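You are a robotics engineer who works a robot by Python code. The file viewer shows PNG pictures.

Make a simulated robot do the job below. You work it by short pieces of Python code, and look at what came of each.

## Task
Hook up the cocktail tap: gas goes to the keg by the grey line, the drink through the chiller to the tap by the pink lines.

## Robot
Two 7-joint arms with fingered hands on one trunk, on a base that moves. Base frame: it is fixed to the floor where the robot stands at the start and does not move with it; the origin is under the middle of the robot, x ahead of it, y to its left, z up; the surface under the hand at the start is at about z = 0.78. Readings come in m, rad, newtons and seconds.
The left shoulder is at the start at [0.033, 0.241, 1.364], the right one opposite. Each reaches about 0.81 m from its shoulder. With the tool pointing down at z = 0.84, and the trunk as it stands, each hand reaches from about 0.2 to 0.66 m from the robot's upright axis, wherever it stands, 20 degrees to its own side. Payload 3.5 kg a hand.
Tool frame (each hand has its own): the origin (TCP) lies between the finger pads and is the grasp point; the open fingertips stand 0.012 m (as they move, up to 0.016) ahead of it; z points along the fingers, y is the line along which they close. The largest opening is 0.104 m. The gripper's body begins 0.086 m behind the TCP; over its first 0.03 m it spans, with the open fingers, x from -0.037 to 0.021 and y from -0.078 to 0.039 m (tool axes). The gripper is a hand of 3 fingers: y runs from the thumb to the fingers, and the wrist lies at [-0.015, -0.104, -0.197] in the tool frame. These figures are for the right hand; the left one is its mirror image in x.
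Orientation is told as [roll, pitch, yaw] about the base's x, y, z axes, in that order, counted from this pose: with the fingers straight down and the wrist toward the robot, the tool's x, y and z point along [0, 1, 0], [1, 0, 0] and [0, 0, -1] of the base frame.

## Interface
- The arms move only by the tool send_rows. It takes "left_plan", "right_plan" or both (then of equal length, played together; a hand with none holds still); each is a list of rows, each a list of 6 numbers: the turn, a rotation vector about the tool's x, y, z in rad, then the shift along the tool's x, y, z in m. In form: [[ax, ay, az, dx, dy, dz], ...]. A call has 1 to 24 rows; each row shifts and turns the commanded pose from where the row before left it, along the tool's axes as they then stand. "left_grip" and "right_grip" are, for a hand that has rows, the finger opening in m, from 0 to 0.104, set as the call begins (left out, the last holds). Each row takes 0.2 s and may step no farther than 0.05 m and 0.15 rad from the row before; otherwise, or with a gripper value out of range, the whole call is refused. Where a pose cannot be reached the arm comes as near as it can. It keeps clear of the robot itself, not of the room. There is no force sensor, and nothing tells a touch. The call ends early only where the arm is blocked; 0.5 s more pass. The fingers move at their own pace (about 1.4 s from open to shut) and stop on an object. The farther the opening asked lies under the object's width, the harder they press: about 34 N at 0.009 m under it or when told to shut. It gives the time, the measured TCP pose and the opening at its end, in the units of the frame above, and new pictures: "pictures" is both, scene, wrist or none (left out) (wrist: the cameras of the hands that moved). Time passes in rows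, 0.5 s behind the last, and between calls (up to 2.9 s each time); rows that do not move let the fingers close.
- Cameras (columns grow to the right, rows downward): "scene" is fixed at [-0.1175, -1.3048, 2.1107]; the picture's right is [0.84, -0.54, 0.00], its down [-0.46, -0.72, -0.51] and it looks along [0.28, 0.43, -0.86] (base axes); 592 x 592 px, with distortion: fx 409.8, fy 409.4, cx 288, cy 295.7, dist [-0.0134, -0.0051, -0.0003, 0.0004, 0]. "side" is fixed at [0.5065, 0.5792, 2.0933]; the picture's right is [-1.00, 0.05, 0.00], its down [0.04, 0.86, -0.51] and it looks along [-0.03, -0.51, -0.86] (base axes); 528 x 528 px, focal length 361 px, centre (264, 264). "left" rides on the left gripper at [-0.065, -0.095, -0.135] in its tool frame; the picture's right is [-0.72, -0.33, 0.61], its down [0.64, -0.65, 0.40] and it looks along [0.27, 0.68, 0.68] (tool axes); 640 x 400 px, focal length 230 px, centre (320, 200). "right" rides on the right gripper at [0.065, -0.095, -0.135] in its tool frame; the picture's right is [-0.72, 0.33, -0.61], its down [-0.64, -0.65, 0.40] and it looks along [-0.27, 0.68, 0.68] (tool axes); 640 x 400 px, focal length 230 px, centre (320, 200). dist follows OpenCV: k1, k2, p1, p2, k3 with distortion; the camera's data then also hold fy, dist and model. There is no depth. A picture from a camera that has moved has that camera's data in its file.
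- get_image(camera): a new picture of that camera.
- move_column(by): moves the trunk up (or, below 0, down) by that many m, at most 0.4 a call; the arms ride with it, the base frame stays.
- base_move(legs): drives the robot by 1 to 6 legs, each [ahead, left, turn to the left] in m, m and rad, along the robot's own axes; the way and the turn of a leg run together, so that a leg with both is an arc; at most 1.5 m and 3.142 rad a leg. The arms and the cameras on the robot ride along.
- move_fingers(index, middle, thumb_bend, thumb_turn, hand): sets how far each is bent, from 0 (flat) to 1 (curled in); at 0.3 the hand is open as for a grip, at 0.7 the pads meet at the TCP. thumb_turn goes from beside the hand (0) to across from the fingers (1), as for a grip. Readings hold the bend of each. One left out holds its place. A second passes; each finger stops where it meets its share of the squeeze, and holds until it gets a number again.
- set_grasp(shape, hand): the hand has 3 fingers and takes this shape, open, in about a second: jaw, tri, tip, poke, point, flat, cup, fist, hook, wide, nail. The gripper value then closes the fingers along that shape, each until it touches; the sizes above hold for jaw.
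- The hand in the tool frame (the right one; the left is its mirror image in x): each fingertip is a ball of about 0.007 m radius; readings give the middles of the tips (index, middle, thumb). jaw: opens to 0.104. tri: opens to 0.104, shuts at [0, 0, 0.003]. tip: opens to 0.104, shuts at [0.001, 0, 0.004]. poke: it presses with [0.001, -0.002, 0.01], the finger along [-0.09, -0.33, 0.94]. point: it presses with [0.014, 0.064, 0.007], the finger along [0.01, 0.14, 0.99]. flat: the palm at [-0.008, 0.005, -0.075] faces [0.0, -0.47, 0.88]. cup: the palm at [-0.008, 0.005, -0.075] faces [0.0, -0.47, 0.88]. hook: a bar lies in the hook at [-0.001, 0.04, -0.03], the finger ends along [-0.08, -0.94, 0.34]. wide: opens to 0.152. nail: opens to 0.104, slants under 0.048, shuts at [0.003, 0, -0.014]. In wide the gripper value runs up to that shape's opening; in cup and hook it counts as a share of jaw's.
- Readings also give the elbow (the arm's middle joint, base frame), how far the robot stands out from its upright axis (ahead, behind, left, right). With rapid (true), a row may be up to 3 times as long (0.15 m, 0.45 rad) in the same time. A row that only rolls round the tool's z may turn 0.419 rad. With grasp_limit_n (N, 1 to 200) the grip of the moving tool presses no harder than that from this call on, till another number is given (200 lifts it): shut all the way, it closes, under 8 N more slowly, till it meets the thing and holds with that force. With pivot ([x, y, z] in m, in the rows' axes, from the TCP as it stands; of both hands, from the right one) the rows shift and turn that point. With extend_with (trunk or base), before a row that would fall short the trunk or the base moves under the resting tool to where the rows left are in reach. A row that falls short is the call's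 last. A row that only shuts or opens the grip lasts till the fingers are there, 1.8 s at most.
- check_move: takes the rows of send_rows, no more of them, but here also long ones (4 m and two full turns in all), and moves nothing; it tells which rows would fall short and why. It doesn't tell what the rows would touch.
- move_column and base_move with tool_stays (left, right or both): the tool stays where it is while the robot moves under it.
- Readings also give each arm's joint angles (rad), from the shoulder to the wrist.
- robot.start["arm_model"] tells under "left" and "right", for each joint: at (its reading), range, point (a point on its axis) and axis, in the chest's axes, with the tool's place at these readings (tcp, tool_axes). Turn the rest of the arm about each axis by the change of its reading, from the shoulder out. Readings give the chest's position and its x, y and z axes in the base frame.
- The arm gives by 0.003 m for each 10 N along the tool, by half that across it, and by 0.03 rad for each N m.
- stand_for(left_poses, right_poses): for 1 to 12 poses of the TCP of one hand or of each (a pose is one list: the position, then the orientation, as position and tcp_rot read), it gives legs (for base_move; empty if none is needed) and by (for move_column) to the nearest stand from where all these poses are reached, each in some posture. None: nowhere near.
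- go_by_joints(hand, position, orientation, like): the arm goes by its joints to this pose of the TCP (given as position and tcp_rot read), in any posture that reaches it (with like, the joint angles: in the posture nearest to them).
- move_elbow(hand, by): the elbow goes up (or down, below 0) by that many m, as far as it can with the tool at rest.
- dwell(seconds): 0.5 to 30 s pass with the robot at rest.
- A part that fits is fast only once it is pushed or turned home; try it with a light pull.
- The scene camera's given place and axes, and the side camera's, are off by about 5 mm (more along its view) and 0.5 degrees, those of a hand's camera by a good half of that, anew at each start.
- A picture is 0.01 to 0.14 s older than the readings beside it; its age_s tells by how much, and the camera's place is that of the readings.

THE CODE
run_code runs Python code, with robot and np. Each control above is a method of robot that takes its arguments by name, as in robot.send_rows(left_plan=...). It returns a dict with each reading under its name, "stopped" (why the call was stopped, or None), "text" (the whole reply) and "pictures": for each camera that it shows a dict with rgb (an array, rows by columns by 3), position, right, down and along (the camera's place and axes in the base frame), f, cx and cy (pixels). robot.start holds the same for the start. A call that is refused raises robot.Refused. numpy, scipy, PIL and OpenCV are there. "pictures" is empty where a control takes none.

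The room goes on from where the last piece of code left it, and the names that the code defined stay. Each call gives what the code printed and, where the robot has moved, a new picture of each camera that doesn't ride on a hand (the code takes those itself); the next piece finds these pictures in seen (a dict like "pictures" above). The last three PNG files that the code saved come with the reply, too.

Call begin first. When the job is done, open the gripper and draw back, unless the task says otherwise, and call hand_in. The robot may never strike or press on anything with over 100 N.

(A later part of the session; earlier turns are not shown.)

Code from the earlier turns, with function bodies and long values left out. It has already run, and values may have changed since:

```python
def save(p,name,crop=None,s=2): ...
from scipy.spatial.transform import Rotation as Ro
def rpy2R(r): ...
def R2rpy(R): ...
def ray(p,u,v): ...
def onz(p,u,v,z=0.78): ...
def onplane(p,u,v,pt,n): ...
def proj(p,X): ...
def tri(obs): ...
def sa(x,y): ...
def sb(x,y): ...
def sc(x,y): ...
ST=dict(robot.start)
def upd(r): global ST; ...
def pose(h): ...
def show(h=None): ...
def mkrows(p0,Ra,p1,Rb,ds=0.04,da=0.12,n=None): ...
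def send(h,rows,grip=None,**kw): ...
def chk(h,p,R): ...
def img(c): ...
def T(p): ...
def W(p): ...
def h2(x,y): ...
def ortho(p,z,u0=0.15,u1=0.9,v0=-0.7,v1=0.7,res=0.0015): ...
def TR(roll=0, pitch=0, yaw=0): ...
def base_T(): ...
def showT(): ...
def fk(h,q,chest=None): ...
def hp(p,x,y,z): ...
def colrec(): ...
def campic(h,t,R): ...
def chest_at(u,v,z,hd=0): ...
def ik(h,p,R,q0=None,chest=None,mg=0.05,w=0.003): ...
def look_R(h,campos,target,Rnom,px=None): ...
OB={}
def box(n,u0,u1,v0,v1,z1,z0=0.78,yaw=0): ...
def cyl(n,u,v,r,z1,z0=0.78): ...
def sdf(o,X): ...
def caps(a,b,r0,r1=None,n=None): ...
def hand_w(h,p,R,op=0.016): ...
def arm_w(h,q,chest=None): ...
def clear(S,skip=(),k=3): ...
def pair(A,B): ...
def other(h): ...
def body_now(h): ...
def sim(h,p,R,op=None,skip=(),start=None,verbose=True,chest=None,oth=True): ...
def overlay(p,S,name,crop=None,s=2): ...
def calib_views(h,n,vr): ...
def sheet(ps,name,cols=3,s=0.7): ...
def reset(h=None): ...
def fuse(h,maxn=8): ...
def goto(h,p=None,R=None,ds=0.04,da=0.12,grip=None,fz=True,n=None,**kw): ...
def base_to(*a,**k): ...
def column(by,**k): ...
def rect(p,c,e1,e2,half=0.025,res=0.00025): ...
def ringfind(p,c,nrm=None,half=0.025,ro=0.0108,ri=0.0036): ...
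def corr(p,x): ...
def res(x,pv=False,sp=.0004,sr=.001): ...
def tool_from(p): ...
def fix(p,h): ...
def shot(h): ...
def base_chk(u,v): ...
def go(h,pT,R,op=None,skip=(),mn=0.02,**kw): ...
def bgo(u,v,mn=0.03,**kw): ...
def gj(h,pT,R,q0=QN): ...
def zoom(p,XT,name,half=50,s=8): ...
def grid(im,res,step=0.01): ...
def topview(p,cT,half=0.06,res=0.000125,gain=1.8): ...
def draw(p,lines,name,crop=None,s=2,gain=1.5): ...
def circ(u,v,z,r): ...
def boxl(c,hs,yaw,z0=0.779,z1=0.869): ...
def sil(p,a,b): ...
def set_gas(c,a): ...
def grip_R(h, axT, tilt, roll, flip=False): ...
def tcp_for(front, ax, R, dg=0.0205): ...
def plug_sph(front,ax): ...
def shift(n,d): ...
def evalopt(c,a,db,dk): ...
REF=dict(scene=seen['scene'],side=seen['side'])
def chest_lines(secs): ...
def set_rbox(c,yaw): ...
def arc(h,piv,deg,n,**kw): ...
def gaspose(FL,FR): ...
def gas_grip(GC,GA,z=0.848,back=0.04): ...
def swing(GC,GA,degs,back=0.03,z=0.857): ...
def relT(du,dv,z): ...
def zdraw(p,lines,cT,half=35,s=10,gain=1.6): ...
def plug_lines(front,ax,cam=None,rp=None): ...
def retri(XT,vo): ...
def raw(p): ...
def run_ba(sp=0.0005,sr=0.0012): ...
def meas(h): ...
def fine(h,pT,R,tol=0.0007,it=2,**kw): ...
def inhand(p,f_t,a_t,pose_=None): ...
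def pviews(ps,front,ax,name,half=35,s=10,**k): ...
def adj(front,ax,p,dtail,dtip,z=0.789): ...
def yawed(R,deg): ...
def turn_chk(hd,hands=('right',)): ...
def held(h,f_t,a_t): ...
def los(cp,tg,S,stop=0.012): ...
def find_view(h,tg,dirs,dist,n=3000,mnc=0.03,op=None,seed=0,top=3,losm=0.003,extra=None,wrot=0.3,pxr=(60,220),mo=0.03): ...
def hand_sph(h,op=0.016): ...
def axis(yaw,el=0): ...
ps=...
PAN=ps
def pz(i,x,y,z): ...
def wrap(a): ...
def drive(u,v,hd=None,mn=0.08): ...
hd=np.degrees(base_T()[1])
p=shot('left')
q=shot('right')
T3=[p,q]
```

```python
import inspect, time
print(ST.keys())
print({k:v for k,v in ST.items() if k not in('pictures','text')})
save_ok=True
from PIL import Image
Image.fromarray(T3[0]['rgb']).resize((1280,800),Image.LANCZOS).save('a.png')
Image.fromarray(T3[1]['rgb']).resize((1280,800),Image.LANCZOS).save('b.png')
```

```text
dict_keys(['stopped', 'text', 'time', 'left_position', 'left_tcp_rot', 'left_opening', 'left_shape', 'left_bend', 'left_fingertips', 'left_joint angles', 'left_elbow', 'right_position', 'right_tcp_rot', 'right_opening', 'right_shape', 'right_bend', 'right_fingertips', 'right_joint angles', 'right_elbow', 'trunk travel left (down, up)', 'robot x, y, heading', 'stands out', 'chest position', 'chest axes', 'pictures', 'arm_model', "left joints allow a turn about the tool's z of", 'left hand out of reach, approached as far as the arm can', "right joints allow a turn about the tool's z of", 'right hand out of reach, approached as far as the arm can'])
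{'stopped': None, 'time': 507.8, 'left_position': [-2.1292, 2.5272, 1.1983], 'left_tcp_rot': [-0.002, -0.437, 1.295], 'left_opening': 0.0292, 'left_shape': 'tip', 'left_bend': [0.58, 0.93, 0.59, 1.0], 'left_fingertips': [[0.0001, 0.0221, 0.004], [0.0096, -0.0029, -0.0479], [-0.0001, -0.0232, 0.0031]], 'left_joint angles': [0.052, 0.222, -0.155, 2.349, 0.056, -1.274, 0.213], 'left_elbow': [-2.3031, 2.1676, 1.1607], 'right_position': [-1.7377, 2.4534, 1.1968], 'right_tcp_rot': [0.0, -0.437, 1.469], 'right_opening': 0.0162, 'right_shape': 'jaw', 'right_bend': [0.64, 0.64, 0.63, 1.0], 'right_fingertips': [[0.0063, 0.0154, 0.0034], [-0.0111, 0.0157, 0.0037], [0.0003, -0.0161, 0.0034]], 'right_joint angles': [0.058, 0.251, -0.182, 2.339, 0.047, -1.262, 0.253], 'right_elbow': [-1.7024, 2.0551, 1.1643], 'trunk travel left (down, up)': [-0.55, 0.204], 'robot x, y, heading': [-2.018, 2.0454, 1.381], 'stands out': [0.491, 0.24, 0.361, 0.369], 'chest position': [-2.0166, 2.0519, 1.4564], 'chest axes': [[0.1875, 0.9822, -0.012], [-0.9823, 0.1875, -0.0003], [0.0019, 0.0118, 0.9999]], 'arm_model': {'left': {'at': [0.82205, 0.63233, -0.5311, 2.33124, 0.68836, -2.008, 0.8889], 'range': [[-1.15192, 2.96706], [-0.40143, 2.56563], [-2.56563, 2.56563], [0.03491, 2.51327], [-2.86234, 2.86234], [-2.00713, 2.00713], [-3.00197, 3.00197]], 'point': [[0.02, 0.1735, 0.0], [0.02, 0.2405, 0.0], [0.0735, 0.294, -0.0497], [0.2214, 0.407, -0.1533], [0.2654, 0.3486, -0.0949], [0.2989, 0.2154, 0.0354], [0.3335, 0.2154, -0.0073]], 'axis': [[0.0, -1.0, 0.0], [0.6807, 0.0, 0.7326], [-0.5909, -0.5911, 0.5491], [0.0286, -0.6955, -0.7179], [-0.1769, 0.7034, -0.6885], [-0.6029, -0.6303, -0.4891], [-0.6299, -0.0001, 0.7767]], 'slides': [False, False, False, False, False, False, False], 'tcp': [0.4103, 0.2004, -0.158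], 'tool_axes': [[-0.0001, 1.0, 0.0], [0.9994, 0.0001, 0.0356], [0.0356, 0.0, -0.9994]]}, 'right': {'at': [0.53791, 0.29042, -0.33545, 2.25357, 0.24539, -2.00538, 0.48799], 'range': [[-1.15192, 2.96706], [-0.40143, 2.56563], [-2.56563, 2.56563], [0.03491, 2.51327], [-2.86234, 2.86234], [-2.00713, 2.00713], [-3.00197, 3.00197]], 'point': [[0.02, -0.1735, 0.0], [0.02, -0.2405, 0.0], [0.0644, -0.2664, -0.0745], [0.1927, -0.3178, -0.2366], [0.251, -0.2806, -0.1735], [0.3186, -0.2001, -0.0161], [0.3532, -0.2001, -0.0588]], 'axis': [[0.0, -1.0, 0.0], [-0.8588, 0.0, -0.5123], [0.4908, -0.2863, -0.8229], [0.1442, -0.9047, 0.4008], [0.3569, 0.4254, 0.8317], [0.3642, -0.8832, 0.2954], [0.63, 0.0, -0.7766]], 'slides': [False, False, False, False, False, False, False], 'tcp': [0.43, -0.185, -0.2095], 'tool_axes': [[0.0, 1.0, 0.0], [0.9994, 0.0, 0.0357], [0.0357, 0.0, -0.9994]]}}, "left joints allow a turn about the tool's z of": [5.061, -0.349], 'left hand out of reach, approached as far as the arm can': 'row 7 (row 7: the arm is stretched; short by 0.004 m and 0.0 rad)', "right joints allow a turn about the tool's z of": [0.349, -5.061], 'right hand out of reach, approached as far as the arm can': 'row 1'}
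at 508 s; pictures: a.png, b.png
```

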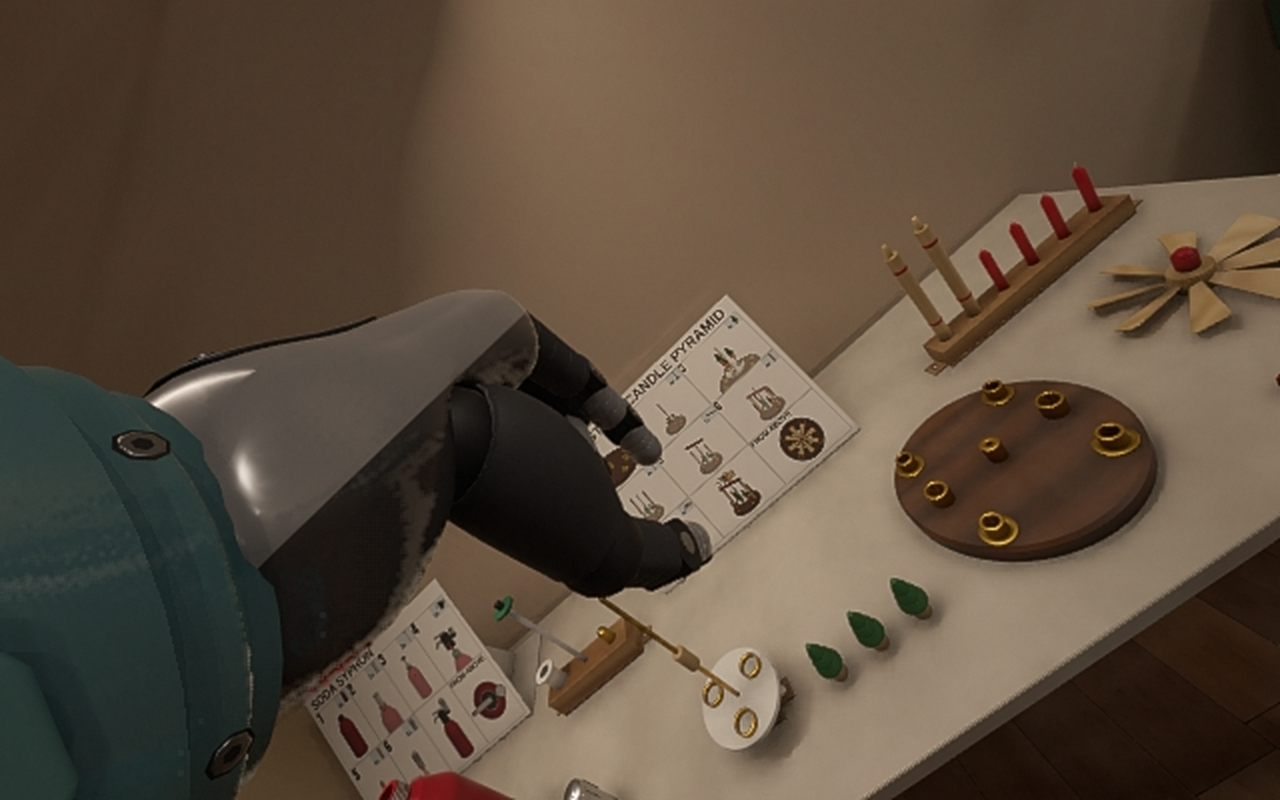

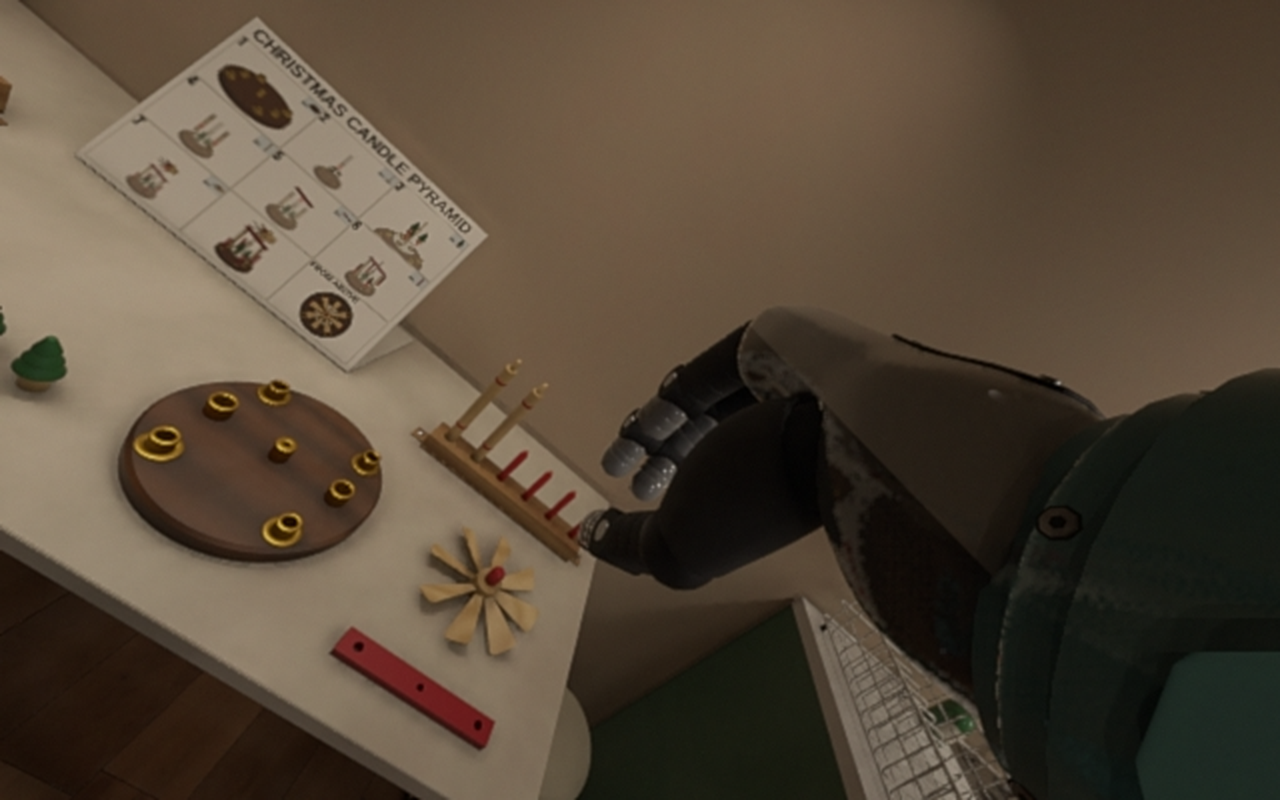

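```python
print(type(REF), REF.keys() if isinstance(REF,dict) else len(REF))
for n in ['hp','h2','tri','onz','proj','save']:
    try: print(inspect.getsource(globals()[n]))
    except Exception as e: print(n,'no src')
L_,R_=T3
def tr2(a,b):
    X=tri([(L_,(a[0]+.5)/2-.5,(a[1]+.5)/2-.5),(R_,(b[0]+.5)/2-.5,(b[1]+.5)/2-.5)])
    return X
for nm,a,b in [('centre',(990,443),(284,444)),('h1',(1110,434),(289,521)),('h2',(993,521),(163,434)),('h3',(994,385),(372,457)),('pil1',(886,246),(519,361)),('pil2',(917,218),(547,385)),('cap',(1185,253),(497,573))]:
    X=tr2(a,b); print(nm,X)
p=REF['scene'] if isinstance(REF,dict) else REF[0]
Image.fromarray(p['rgb']).resize((1184,1184),Image.LANCZOS).save('a.png')
p=seen['scene']
Image.fromarray(p['rgb']).resize((1184,1184),Image.LANCZOS).save('b.png')
```

```text
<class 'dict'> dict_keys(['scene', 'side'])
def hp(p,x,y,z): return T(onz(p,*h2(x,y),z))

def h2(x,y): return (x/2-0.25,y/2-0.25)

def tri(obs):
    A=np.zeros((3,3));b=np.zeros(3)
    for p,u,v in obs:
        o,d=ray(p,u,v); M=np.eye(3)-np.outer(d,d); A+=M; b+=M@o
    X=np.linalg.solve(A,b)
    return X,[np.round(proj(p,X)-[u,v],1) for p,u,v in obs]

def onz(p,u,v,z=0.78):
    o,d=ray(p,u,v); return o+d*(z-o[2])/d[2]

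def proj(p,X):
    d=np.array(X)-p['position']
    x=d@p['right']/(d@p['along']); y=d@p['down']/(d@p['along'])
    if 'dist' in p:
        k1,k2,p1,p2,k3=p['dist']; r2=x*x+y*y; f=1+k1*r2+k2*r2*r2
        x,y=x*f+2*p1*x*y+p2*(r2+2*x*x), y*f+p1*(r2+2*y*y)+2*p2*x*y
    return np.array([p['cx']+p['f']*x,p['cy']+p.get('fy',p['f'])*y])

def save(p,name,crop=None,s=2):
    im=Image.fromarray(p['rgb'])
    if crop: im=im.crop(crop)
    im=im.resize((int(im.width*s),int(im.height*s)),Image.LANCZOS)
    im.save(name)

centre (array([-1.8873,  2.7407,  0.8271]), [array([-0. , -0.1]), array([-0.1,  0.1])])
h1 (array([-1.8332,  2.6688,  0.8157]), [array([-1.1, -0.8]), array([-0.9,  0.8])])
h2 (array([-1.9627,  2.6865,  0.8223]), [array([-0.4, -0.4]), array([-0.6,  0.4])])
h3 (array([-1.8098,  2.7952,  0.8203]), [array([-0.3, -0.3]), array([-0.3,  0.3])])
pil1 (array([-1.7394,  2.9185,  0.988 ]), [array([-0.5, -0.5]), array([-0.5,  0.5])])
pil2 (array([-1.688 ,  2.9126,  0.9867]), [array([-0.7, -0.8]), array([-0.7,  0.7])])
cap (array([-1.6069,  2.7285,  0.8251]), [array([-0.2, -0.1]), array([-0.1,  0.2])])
at 508 s; pictures: a.png, b.png
```

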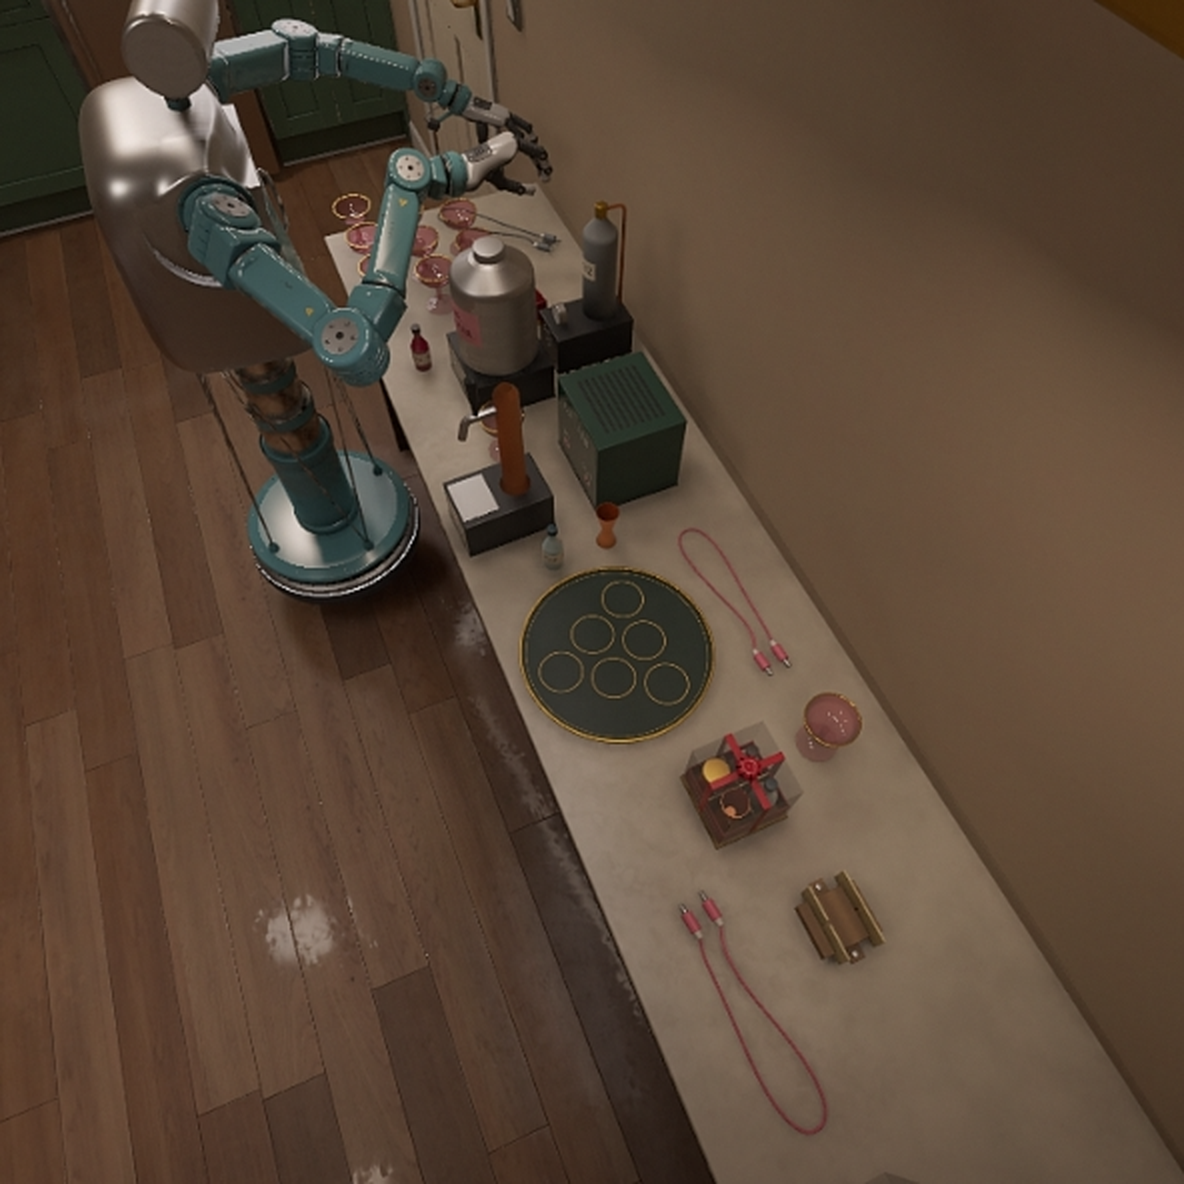

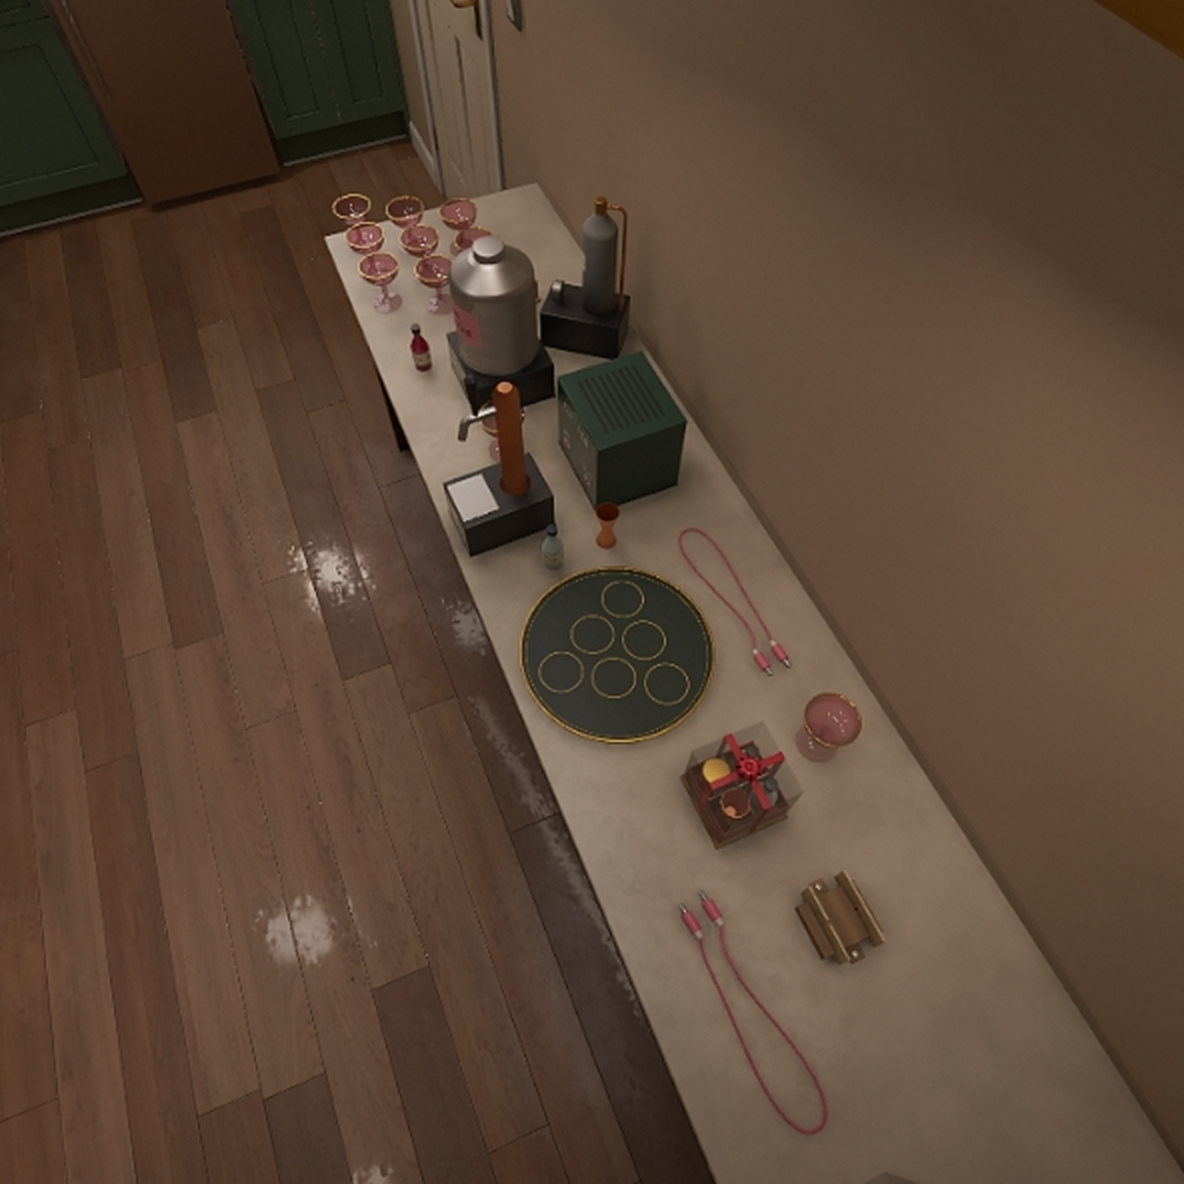

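```python
X,_=tr2((1020,194),(608,503)); print('table corner',T(X),_)
X,_=tr2((859,428),(347,370)); print('card corner',T(X),_)
X,_=tr2((725,295),(485,235)); print('card top',T(X),_)
for z in (0.78,0.79):
    print(z,[np.round(hp(R_,x,y,z),3) for x,y in [(350,628),(493,722),(483,746),(333,652),(358,647),(420,687),(477,725)]])
print('front edge',hp(R_,0,525,0.78),hp(R_,400,790,0.78),hp(L_,890,795,0.78),hp(L_,1278,537,0.78))
print('right edge',hp(R_,608,503,0.78),hp(R_,540,795,0.78))
print('spindle disc', hp(L_,740,697,0.81), 'tree',hp(L_,912,600,0.80),hp(L_,868,632,0.8),hp(L_,826,664,0.8))
save(L_,'a.png',(240,270,480,400),5)
save(R_,'b.png',(140,250,300,390),6)
```

```text
table corner [-1.8782  2.7928  0.7799] [array([-0., -0.]), array([-0.,  0.])]
card corner [-2.3799  2.5943  0.7855] [array([-0.4, -0.4]), array([-0.4,  0.4])]
card top [-2.3804  2.7409  1.0441] [array([0.1, 0.1]), array([ 0.1, -0.1])]
0.78 [array([-2.139,  2.298,  0.78 ]), array([-1.954,  2.298,  0.78 ]), array([-1.955,  2.273,  0.78 ]), array([-2.137,  2.271,  0.78 ]), array([-2.121,  2.287,  0.78 ]), array([-2.045,  2.287,  0.78 ]), array([-1.97 ,  2.287,  0.78 ])]
0.79 [array([-2.139,  2.291,  0.79 ]), array([-1.958,  2.292,  0.79 ]), array([-1.96 ,  2.267,  0.79 ]), array([-2.138,  2.265,  0.79 ]), array([-2.122,  2.281,  0.79 ]), array([-2.048,  2.281,  0.79 ]), array([-1.974,  2.281,  0.79 ])]
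front edge [-2.3881  2.222   0.78  ] [-2.0159  2.2075  0.78  ] [-2.6204  2.2119  0.78  ] [-2.2648  2.2097  0.78  ]
right edge [-1.8782  2.7929  0.78  ] [-1.8731  2.263   0.78  ]
spindle disc [-2.7129  2.3445  0.81  ] tree [-2.494   2.3211  0.8   ] [-2.5503  2.3222  0.8   ] [-2.6073  2.3221  0.8   ]
at 508 s; pictures: a.png, b.png
```

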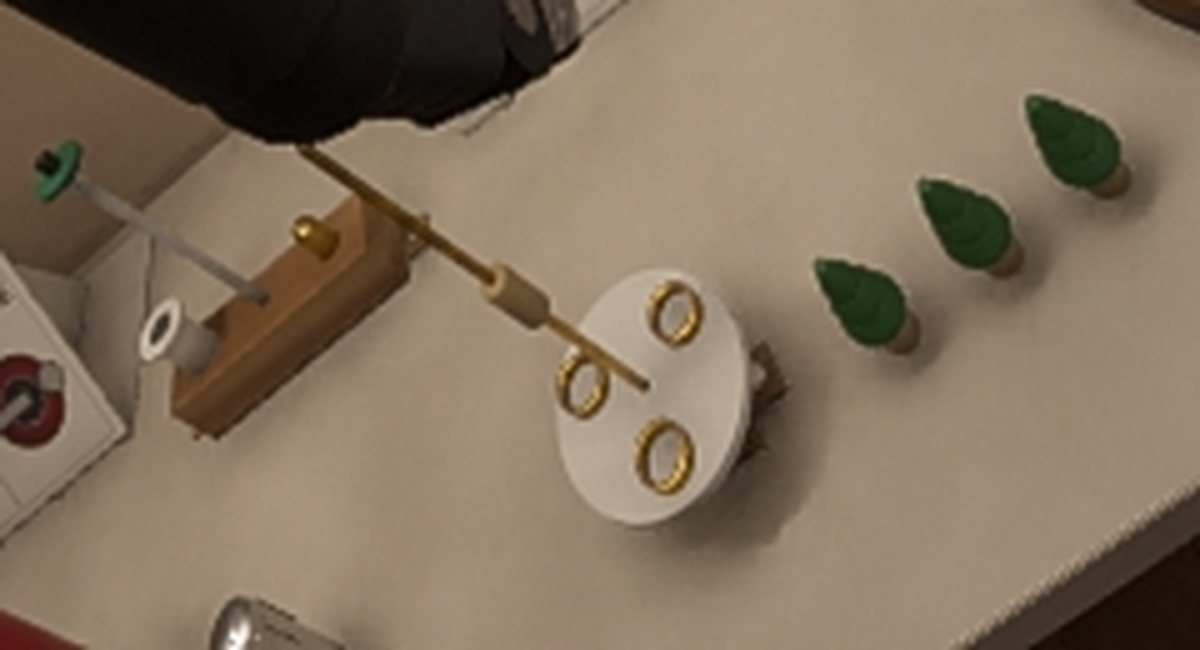

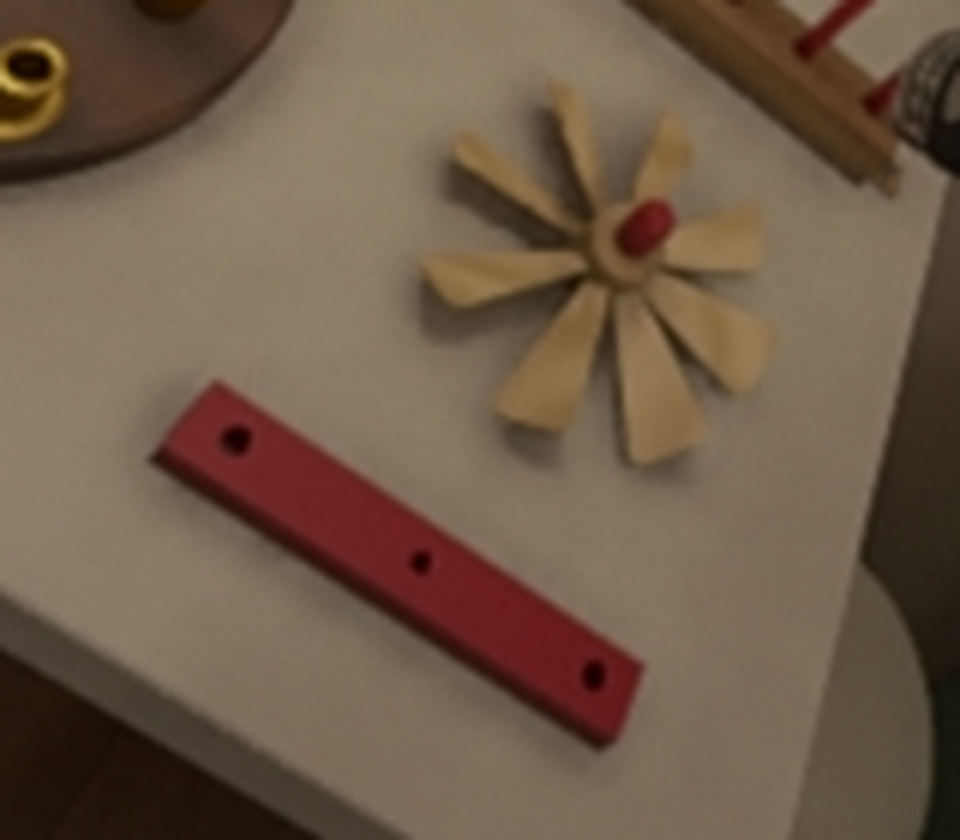

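```python
box('t3',-3.6,-1.875,2.21,2.79,0.78,0.74)
box('wall3',-4,1,2.81,2.95,2.5,0)
cyl('k_base',-2.319,2.386,0.125,0.83); cyl('k_prop',-2.04,2.42,0.08,0.83)
box('k_rack',-2.25,-1.9,2.55,2.63,1.0); box('k_card',-2.76,-2.37,2.58,2.79,1.05)
box('k_trees',-2.63,-2.47,2.30,2.345,0.84); cyl('k_disc',-2.713,2.34,0.055,0.84); cyl('k_sp',-2.713,2.34,0.01,1.08)
print(T(np.array([-1.8873,2.7407,0.8271])),T(np.array([-1.6069,2.7285,0.8251])),T(np.array([-1.7394,2.9185,0.988])))
drive(-2.25,1.80)
column(-0.15)
showT()
go('right',[-2.048,2.279,0.95],TR(0,0,90),op=0.05)
robot.dwell(seconds=0.5)
pR=shot('right'); pL=shot('left')
save(pR,'a.png'); save(pL,'b.png')
```

```text
[-2.319   2.3865  0.8271] [-2.0405  2.4214  0.8251] [-2.2029  2.5866  0.988 ]
base path (0.2743, 'k_sp')
None
base [-2.2469  1.7986] 89.20952870186917
chest [-2.2471  1.8203  1.306 ] None
left T [-2.4429  2.2516  1.0504] rpy [ -0.1 -25.1  84.3] open 0.0292 q [0.051, 0.229, -0.154, 2.412, 0.045, -1.286, 0.22] elb [-2.5525  1.8719  1.0105]
right T [-2.0445  2.2465  1.0473] rpy [  0.1 -25.2  94.3] open 0.0162 q [0.051, 0.236, -0.166, 2.402, 0.038, -1.274, 0.234] elb [-1.9404  1.8631  1.0139]
base (array([-2.2468,  1.7988]), 1.557) chest [-2.2471  1.8203  1.306 ] t 512.1
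sim right ikerr 0.0000 [(0.1124, 'h:k_prop'), (0.1586, 'h:t3'), (0.1824, 'h:k_base'), (0.2588, 'a:k_prop')] other 0.235 q [ 0.3   0.14 -0.22  1.95  0.05 -1.52  0.24]
right T [-2.049   2.2779  0.9461] err mm [-1.  -1.1 -3.9] fk [ 0.7 -2.5 -4. ] rot [-3. -1. -4.] open 0.0493
at 514 s; pictures: scene, side, a.png, b.png
```

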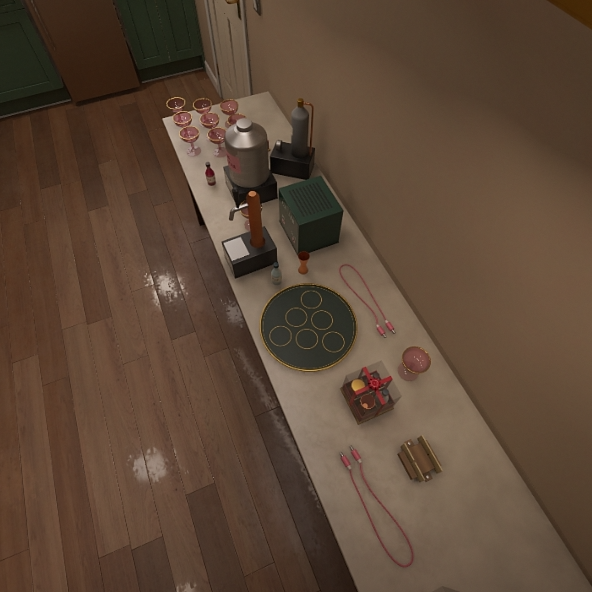

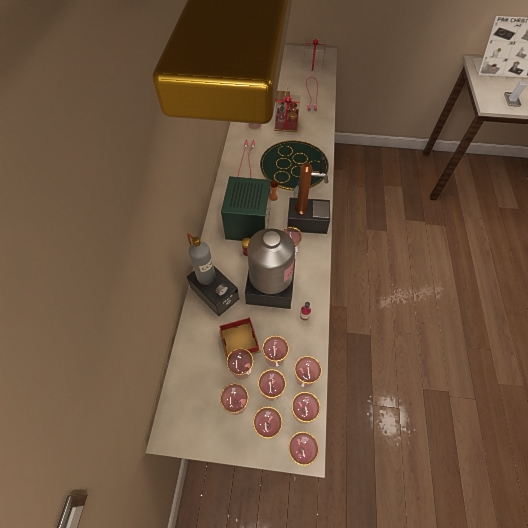

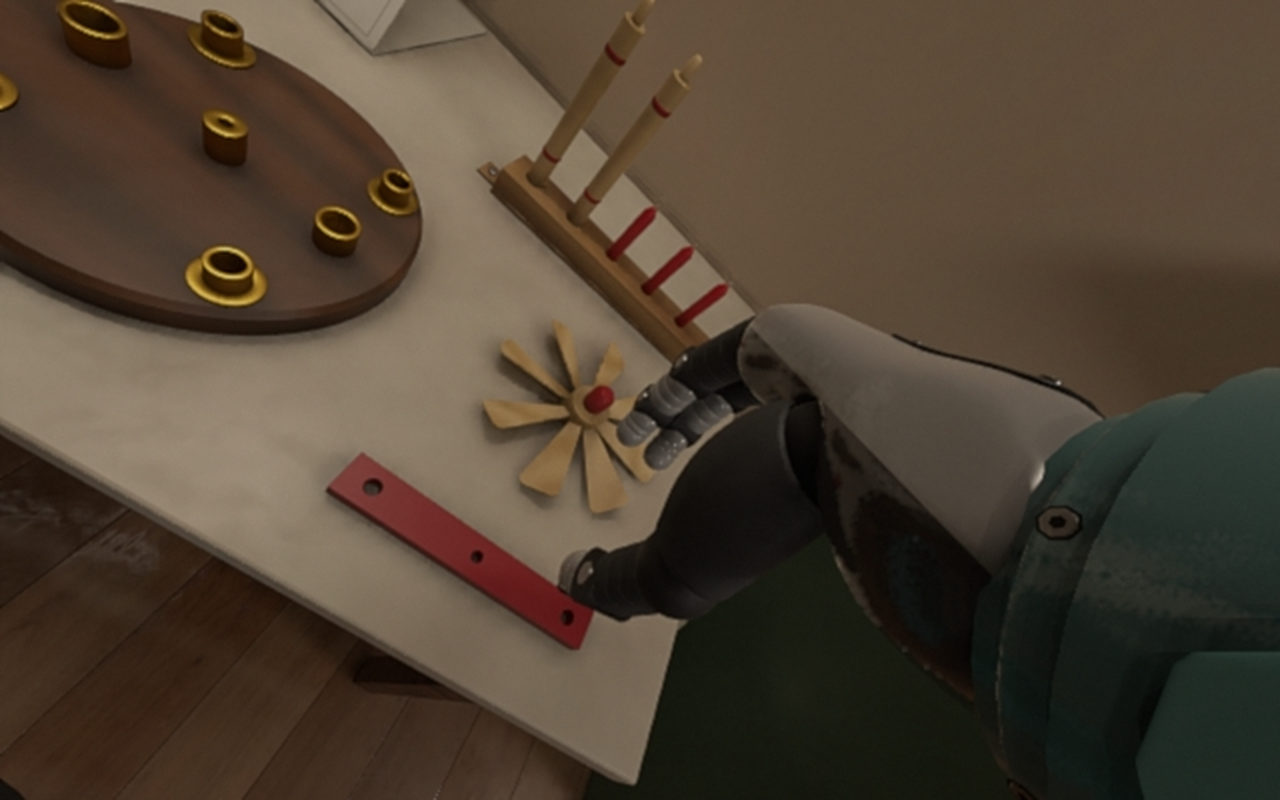

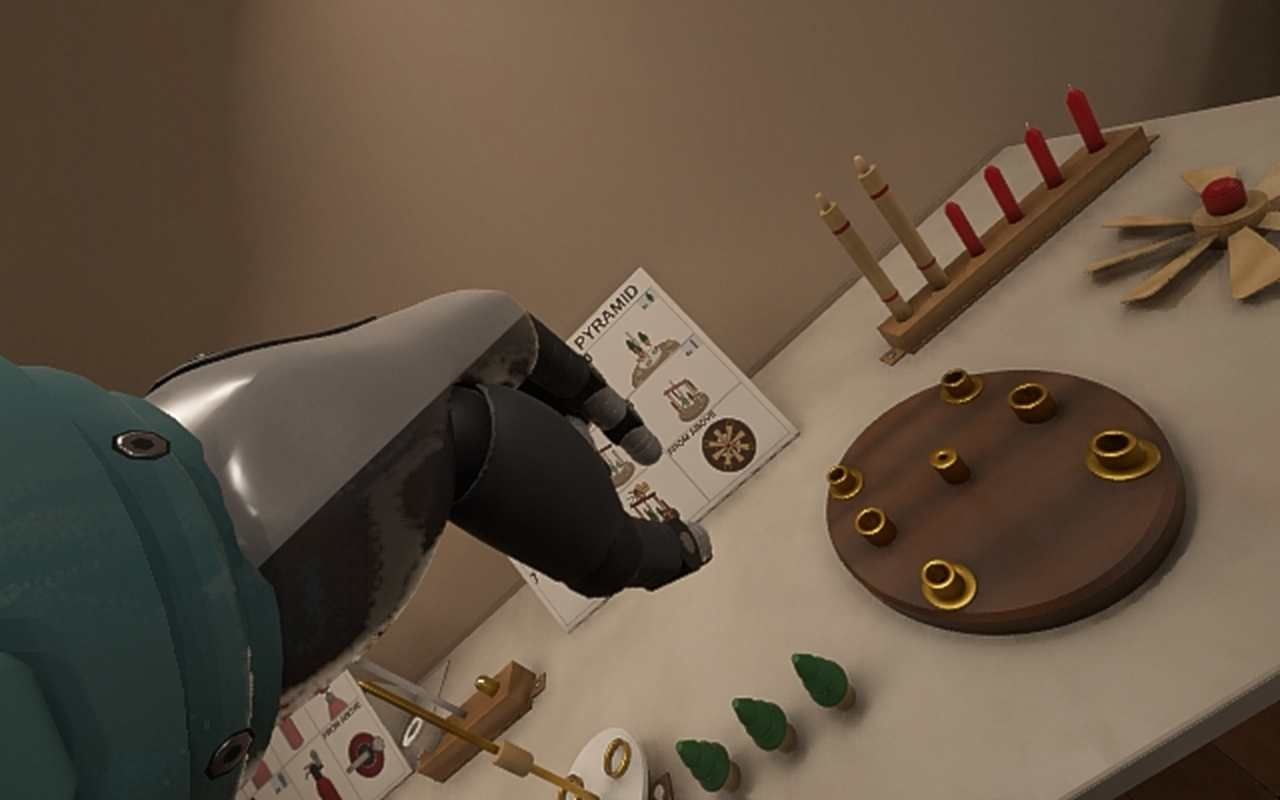

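```python
def t2x(*obs):
    X,e=tri([(p,*h2(x,y)) for p,x,y in obs]); return T(X).round(4),e
for a,b in [((373,486),(358,647)),((476,556),(420,687)),((567,617),(477,725)),((362,453),(350,628))]:
    print(t2x((pR,*a),(R_,*b)))
print([hp(pR,x,y,0.788).round(4) for x,y in [(362,453),(329,487),(373,486),(476,556),(567,617),(577,646)]])
print('sp grip',t2x((pL,513,757),(L_,686,658)))
print('ring',t2x((pL,618,757),(L_,749,665)))
o,d=ray(pL,*h2(361,685)); print(T(o),T(d))
save(REF['side'],'a.png',(270,20,350,130),9)
save(pR,'b.png',(150,215,310,335),7)
```

```text
(array([-2.1222,  2.2823,  0.7881]), [array([0.2, 0.5]), array([-0.1, -0.3])])
(array([-2.0482,  2.2815,  0.7895]), [array([0.4, 0.3]), array([-0.2, -0.1])])
(array([-1.9734,  2.2819,  0.788 ]), [array([-0.1, -0. ]), array([0., 0.])])
(array([-2.1397,  2.2956,  0.7843]), [array([0.2, 0.7]), array([-0.1, -0.4])])
[array([-2.1401,  2.2947,  0.788 ]), array([-2.1397,  2.2692,  0.788 ]), array([-2.1228,  2.2826,  0.788 ]), array([-2.0485,  2.282 ,  0.788 ]), array([-1.9733,  2.2819,  0.788 ]), array([-1.9579,  2.2701,  0.788 ])]
sp grip (array([-2.7073,  2.3393,  0.9123]), [array([0.1, 0.4]), array([-0.1, -0.3])])
ring (array([-2.6817,  2.3585,  0.8238]), [array([0.1, 0.1]), array([-0. , -0.1])])
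[-2.3944  2.1007  1.1339] [-0.7752  0.5882 -0.2305]
at 514 s; pictures: a.png, b.png
```

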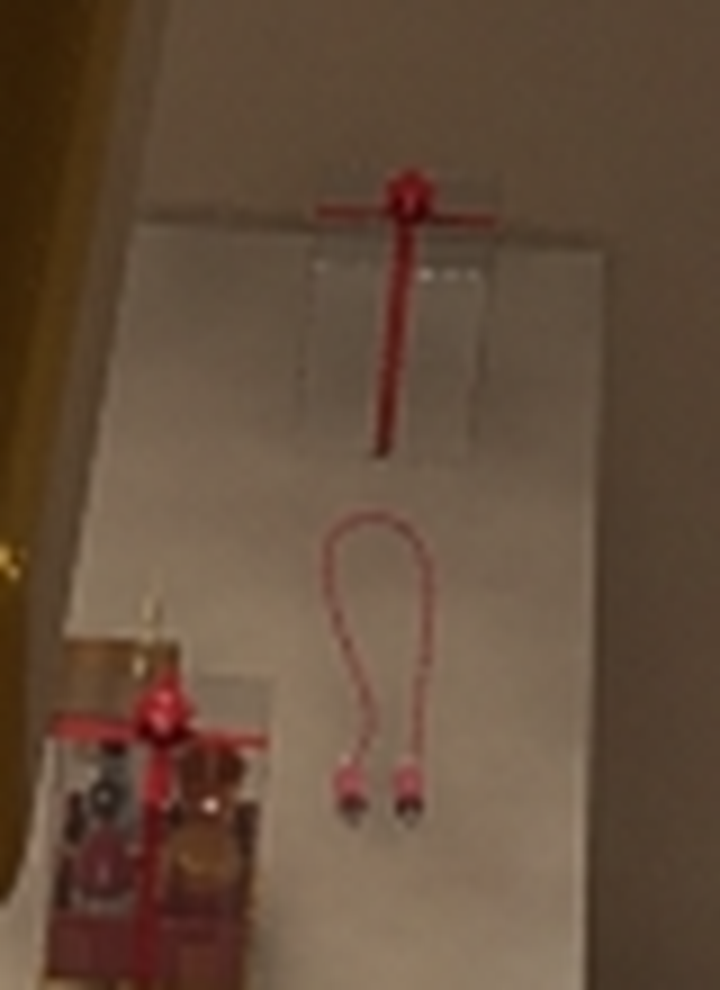

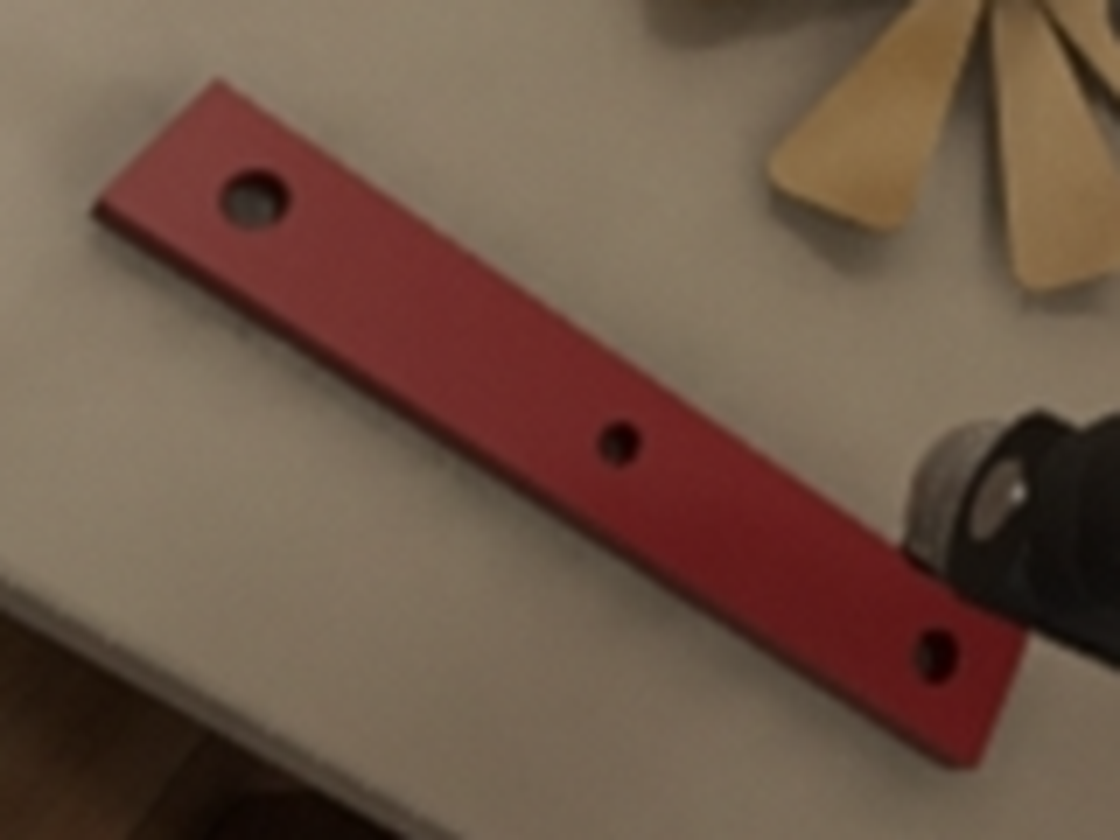

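```python
BAR0=np.array([-2.0485,2.282,0.784])
Rb=TR(0,0,90)
go('right',[BAR0[0],BAR0[1],0.82],Rb,op=0.044,mn=0.005)
print(ST['right_fingertips'])
goto('right',W([BAR0[0],BAR0[1],0.797]),Rb,ds=0.008)
goto('right',W([BAR0[0],BAR0[1],0.793]),Rb,ds=0.002)
r=send('right',[[0]*6]*8,grip=0.0,grasp_limit_n=5)
print(r['right_opening'],r['right_fingertips'],T(pose('right')[0]))
pR=shot('right'); save(pR,'a.png')
```

```text
sim right ikerr 0.0000 [(0.0097, 'h:k_prop'), (0.0286, 'h:t3'), (0.1348, 'h:k_base'), (0.1482, 'a:k_prop')] other 0.247 q [ 0.21  0.19 -0.32  1.6   0.02 -1.07  0.35]
right T [-2.0485  2.2829  0.8195] err mm [ 0.   0.9 -0.5] fk [ 0.4  1.1 -0.1] rot [-0.  2.  0.] open 0.0439
[[0.0062, 0.0285, 0.0036], [-0.0107, 0.0294, 0.0043], [-0.0003, -0.0301, 0.0025]]
right T [-2.0482  2.282   0.798 ] err mm [0.3 0.  1. ] fk [ 0.8 -0.2  0.9] rot [-0.  2.  0.] open 0.0441
right T [-2.0488  2.282   0.795 ] err mm [-0.3  0.   2. ] fk [ 0.9 -0.5  1. ] rot [-0.  2.  0.] open 0.0441
0.0 [[0.0057, 0.004, 0.0035], [-0.0114, 0.0022, 0.0024], [-0.0007, -0.0061, 0.0038]] [-2.0485  2.2819  0.7949]
at 521 s; pictures: scene, side, a.png
```

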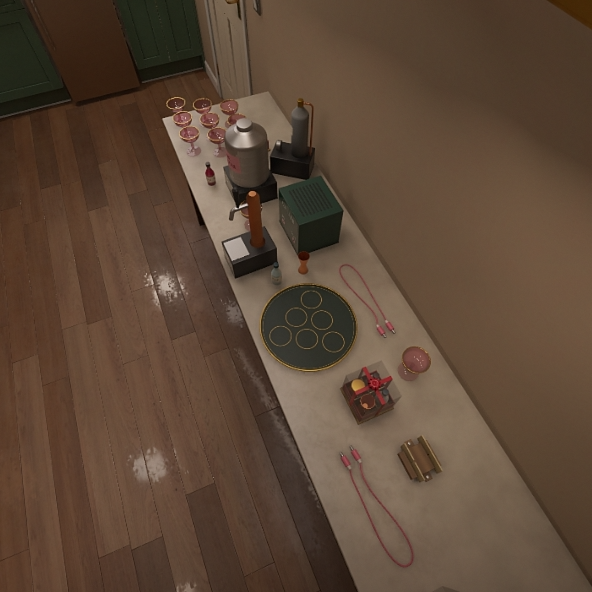

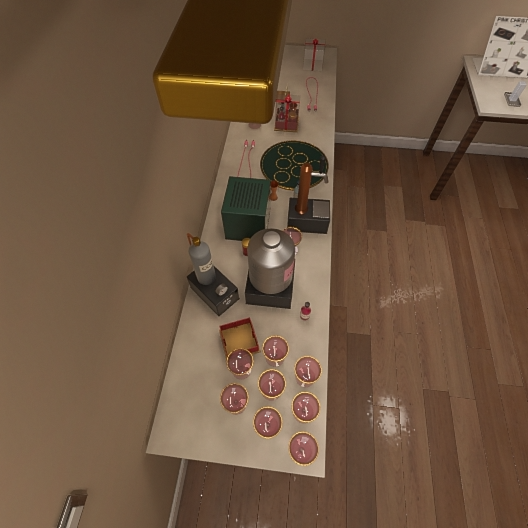

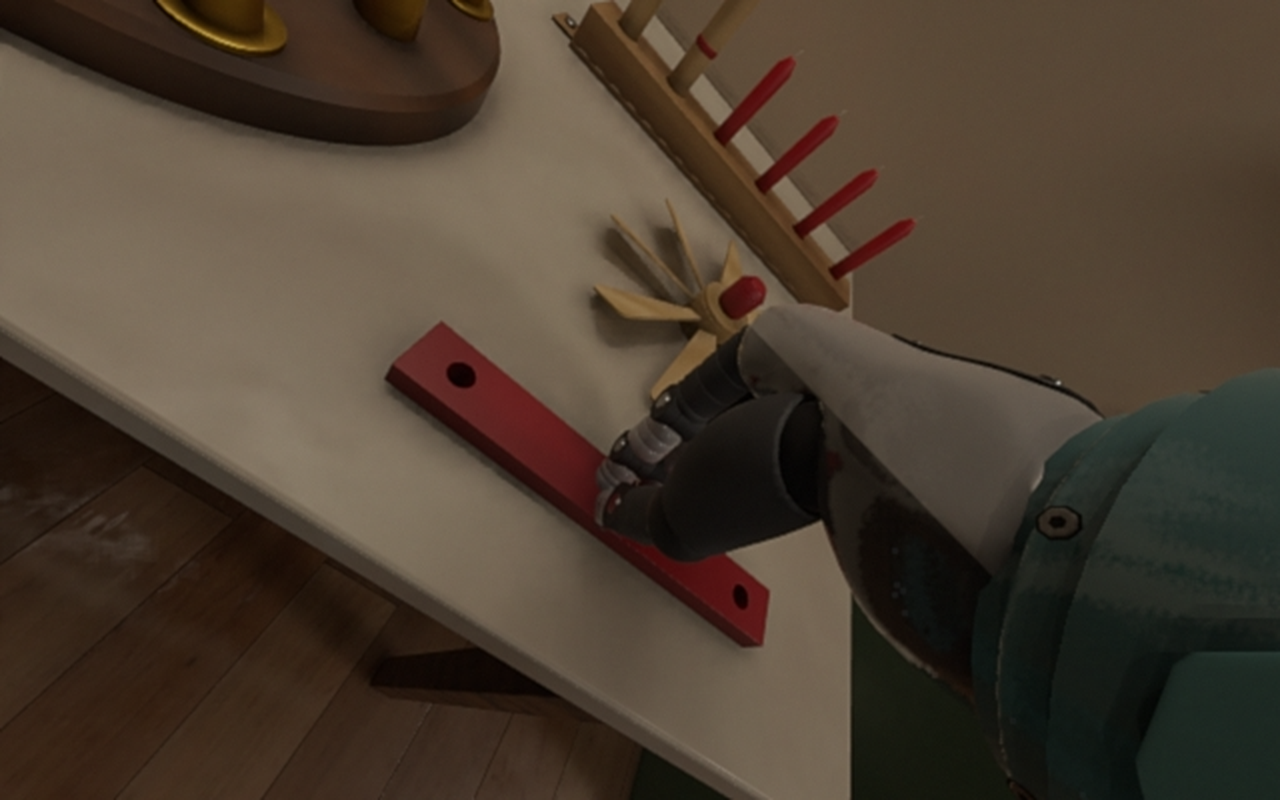

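```python
r=send('right',[[0]*6]*5,grip=0.044)
reset()
goto('right',W([BAR0[0],BAR0[1],0.7905]),Rb,ds=0.002,fz=False)
print(ST['right_fingertips'])
r=send('right',[[0]*6]*8,grip=0.0,grasp_limit_n=5)
print(r['right_opening'],r['right_fingertips'],T(pose('right')[0]))
pR=shot('right'); save(pR,'a.png',(180,140,420,340),4)
```

```text
right T [-2.0497  2.2811  0.7909] err mm [-1.2 -0.9  0.4] fk [-0.1  0.7  1.6] rot [ 2. -0. -2.] open 0.0432
[[0.006, 0.0285, 0.0033], [-0.0106, 0.0285, 0.0041], [0.0, -0.0304, 0.0031]]
0.0 [[0.0061, 0.0029, 0.0033], [-0.0107, 0.002, 0.0029], [-0.0003, -0.0078, 0.0034]] [-2.0485  2.2817  0.7906]
at 526 s; pictures: scene, side, a.png
```

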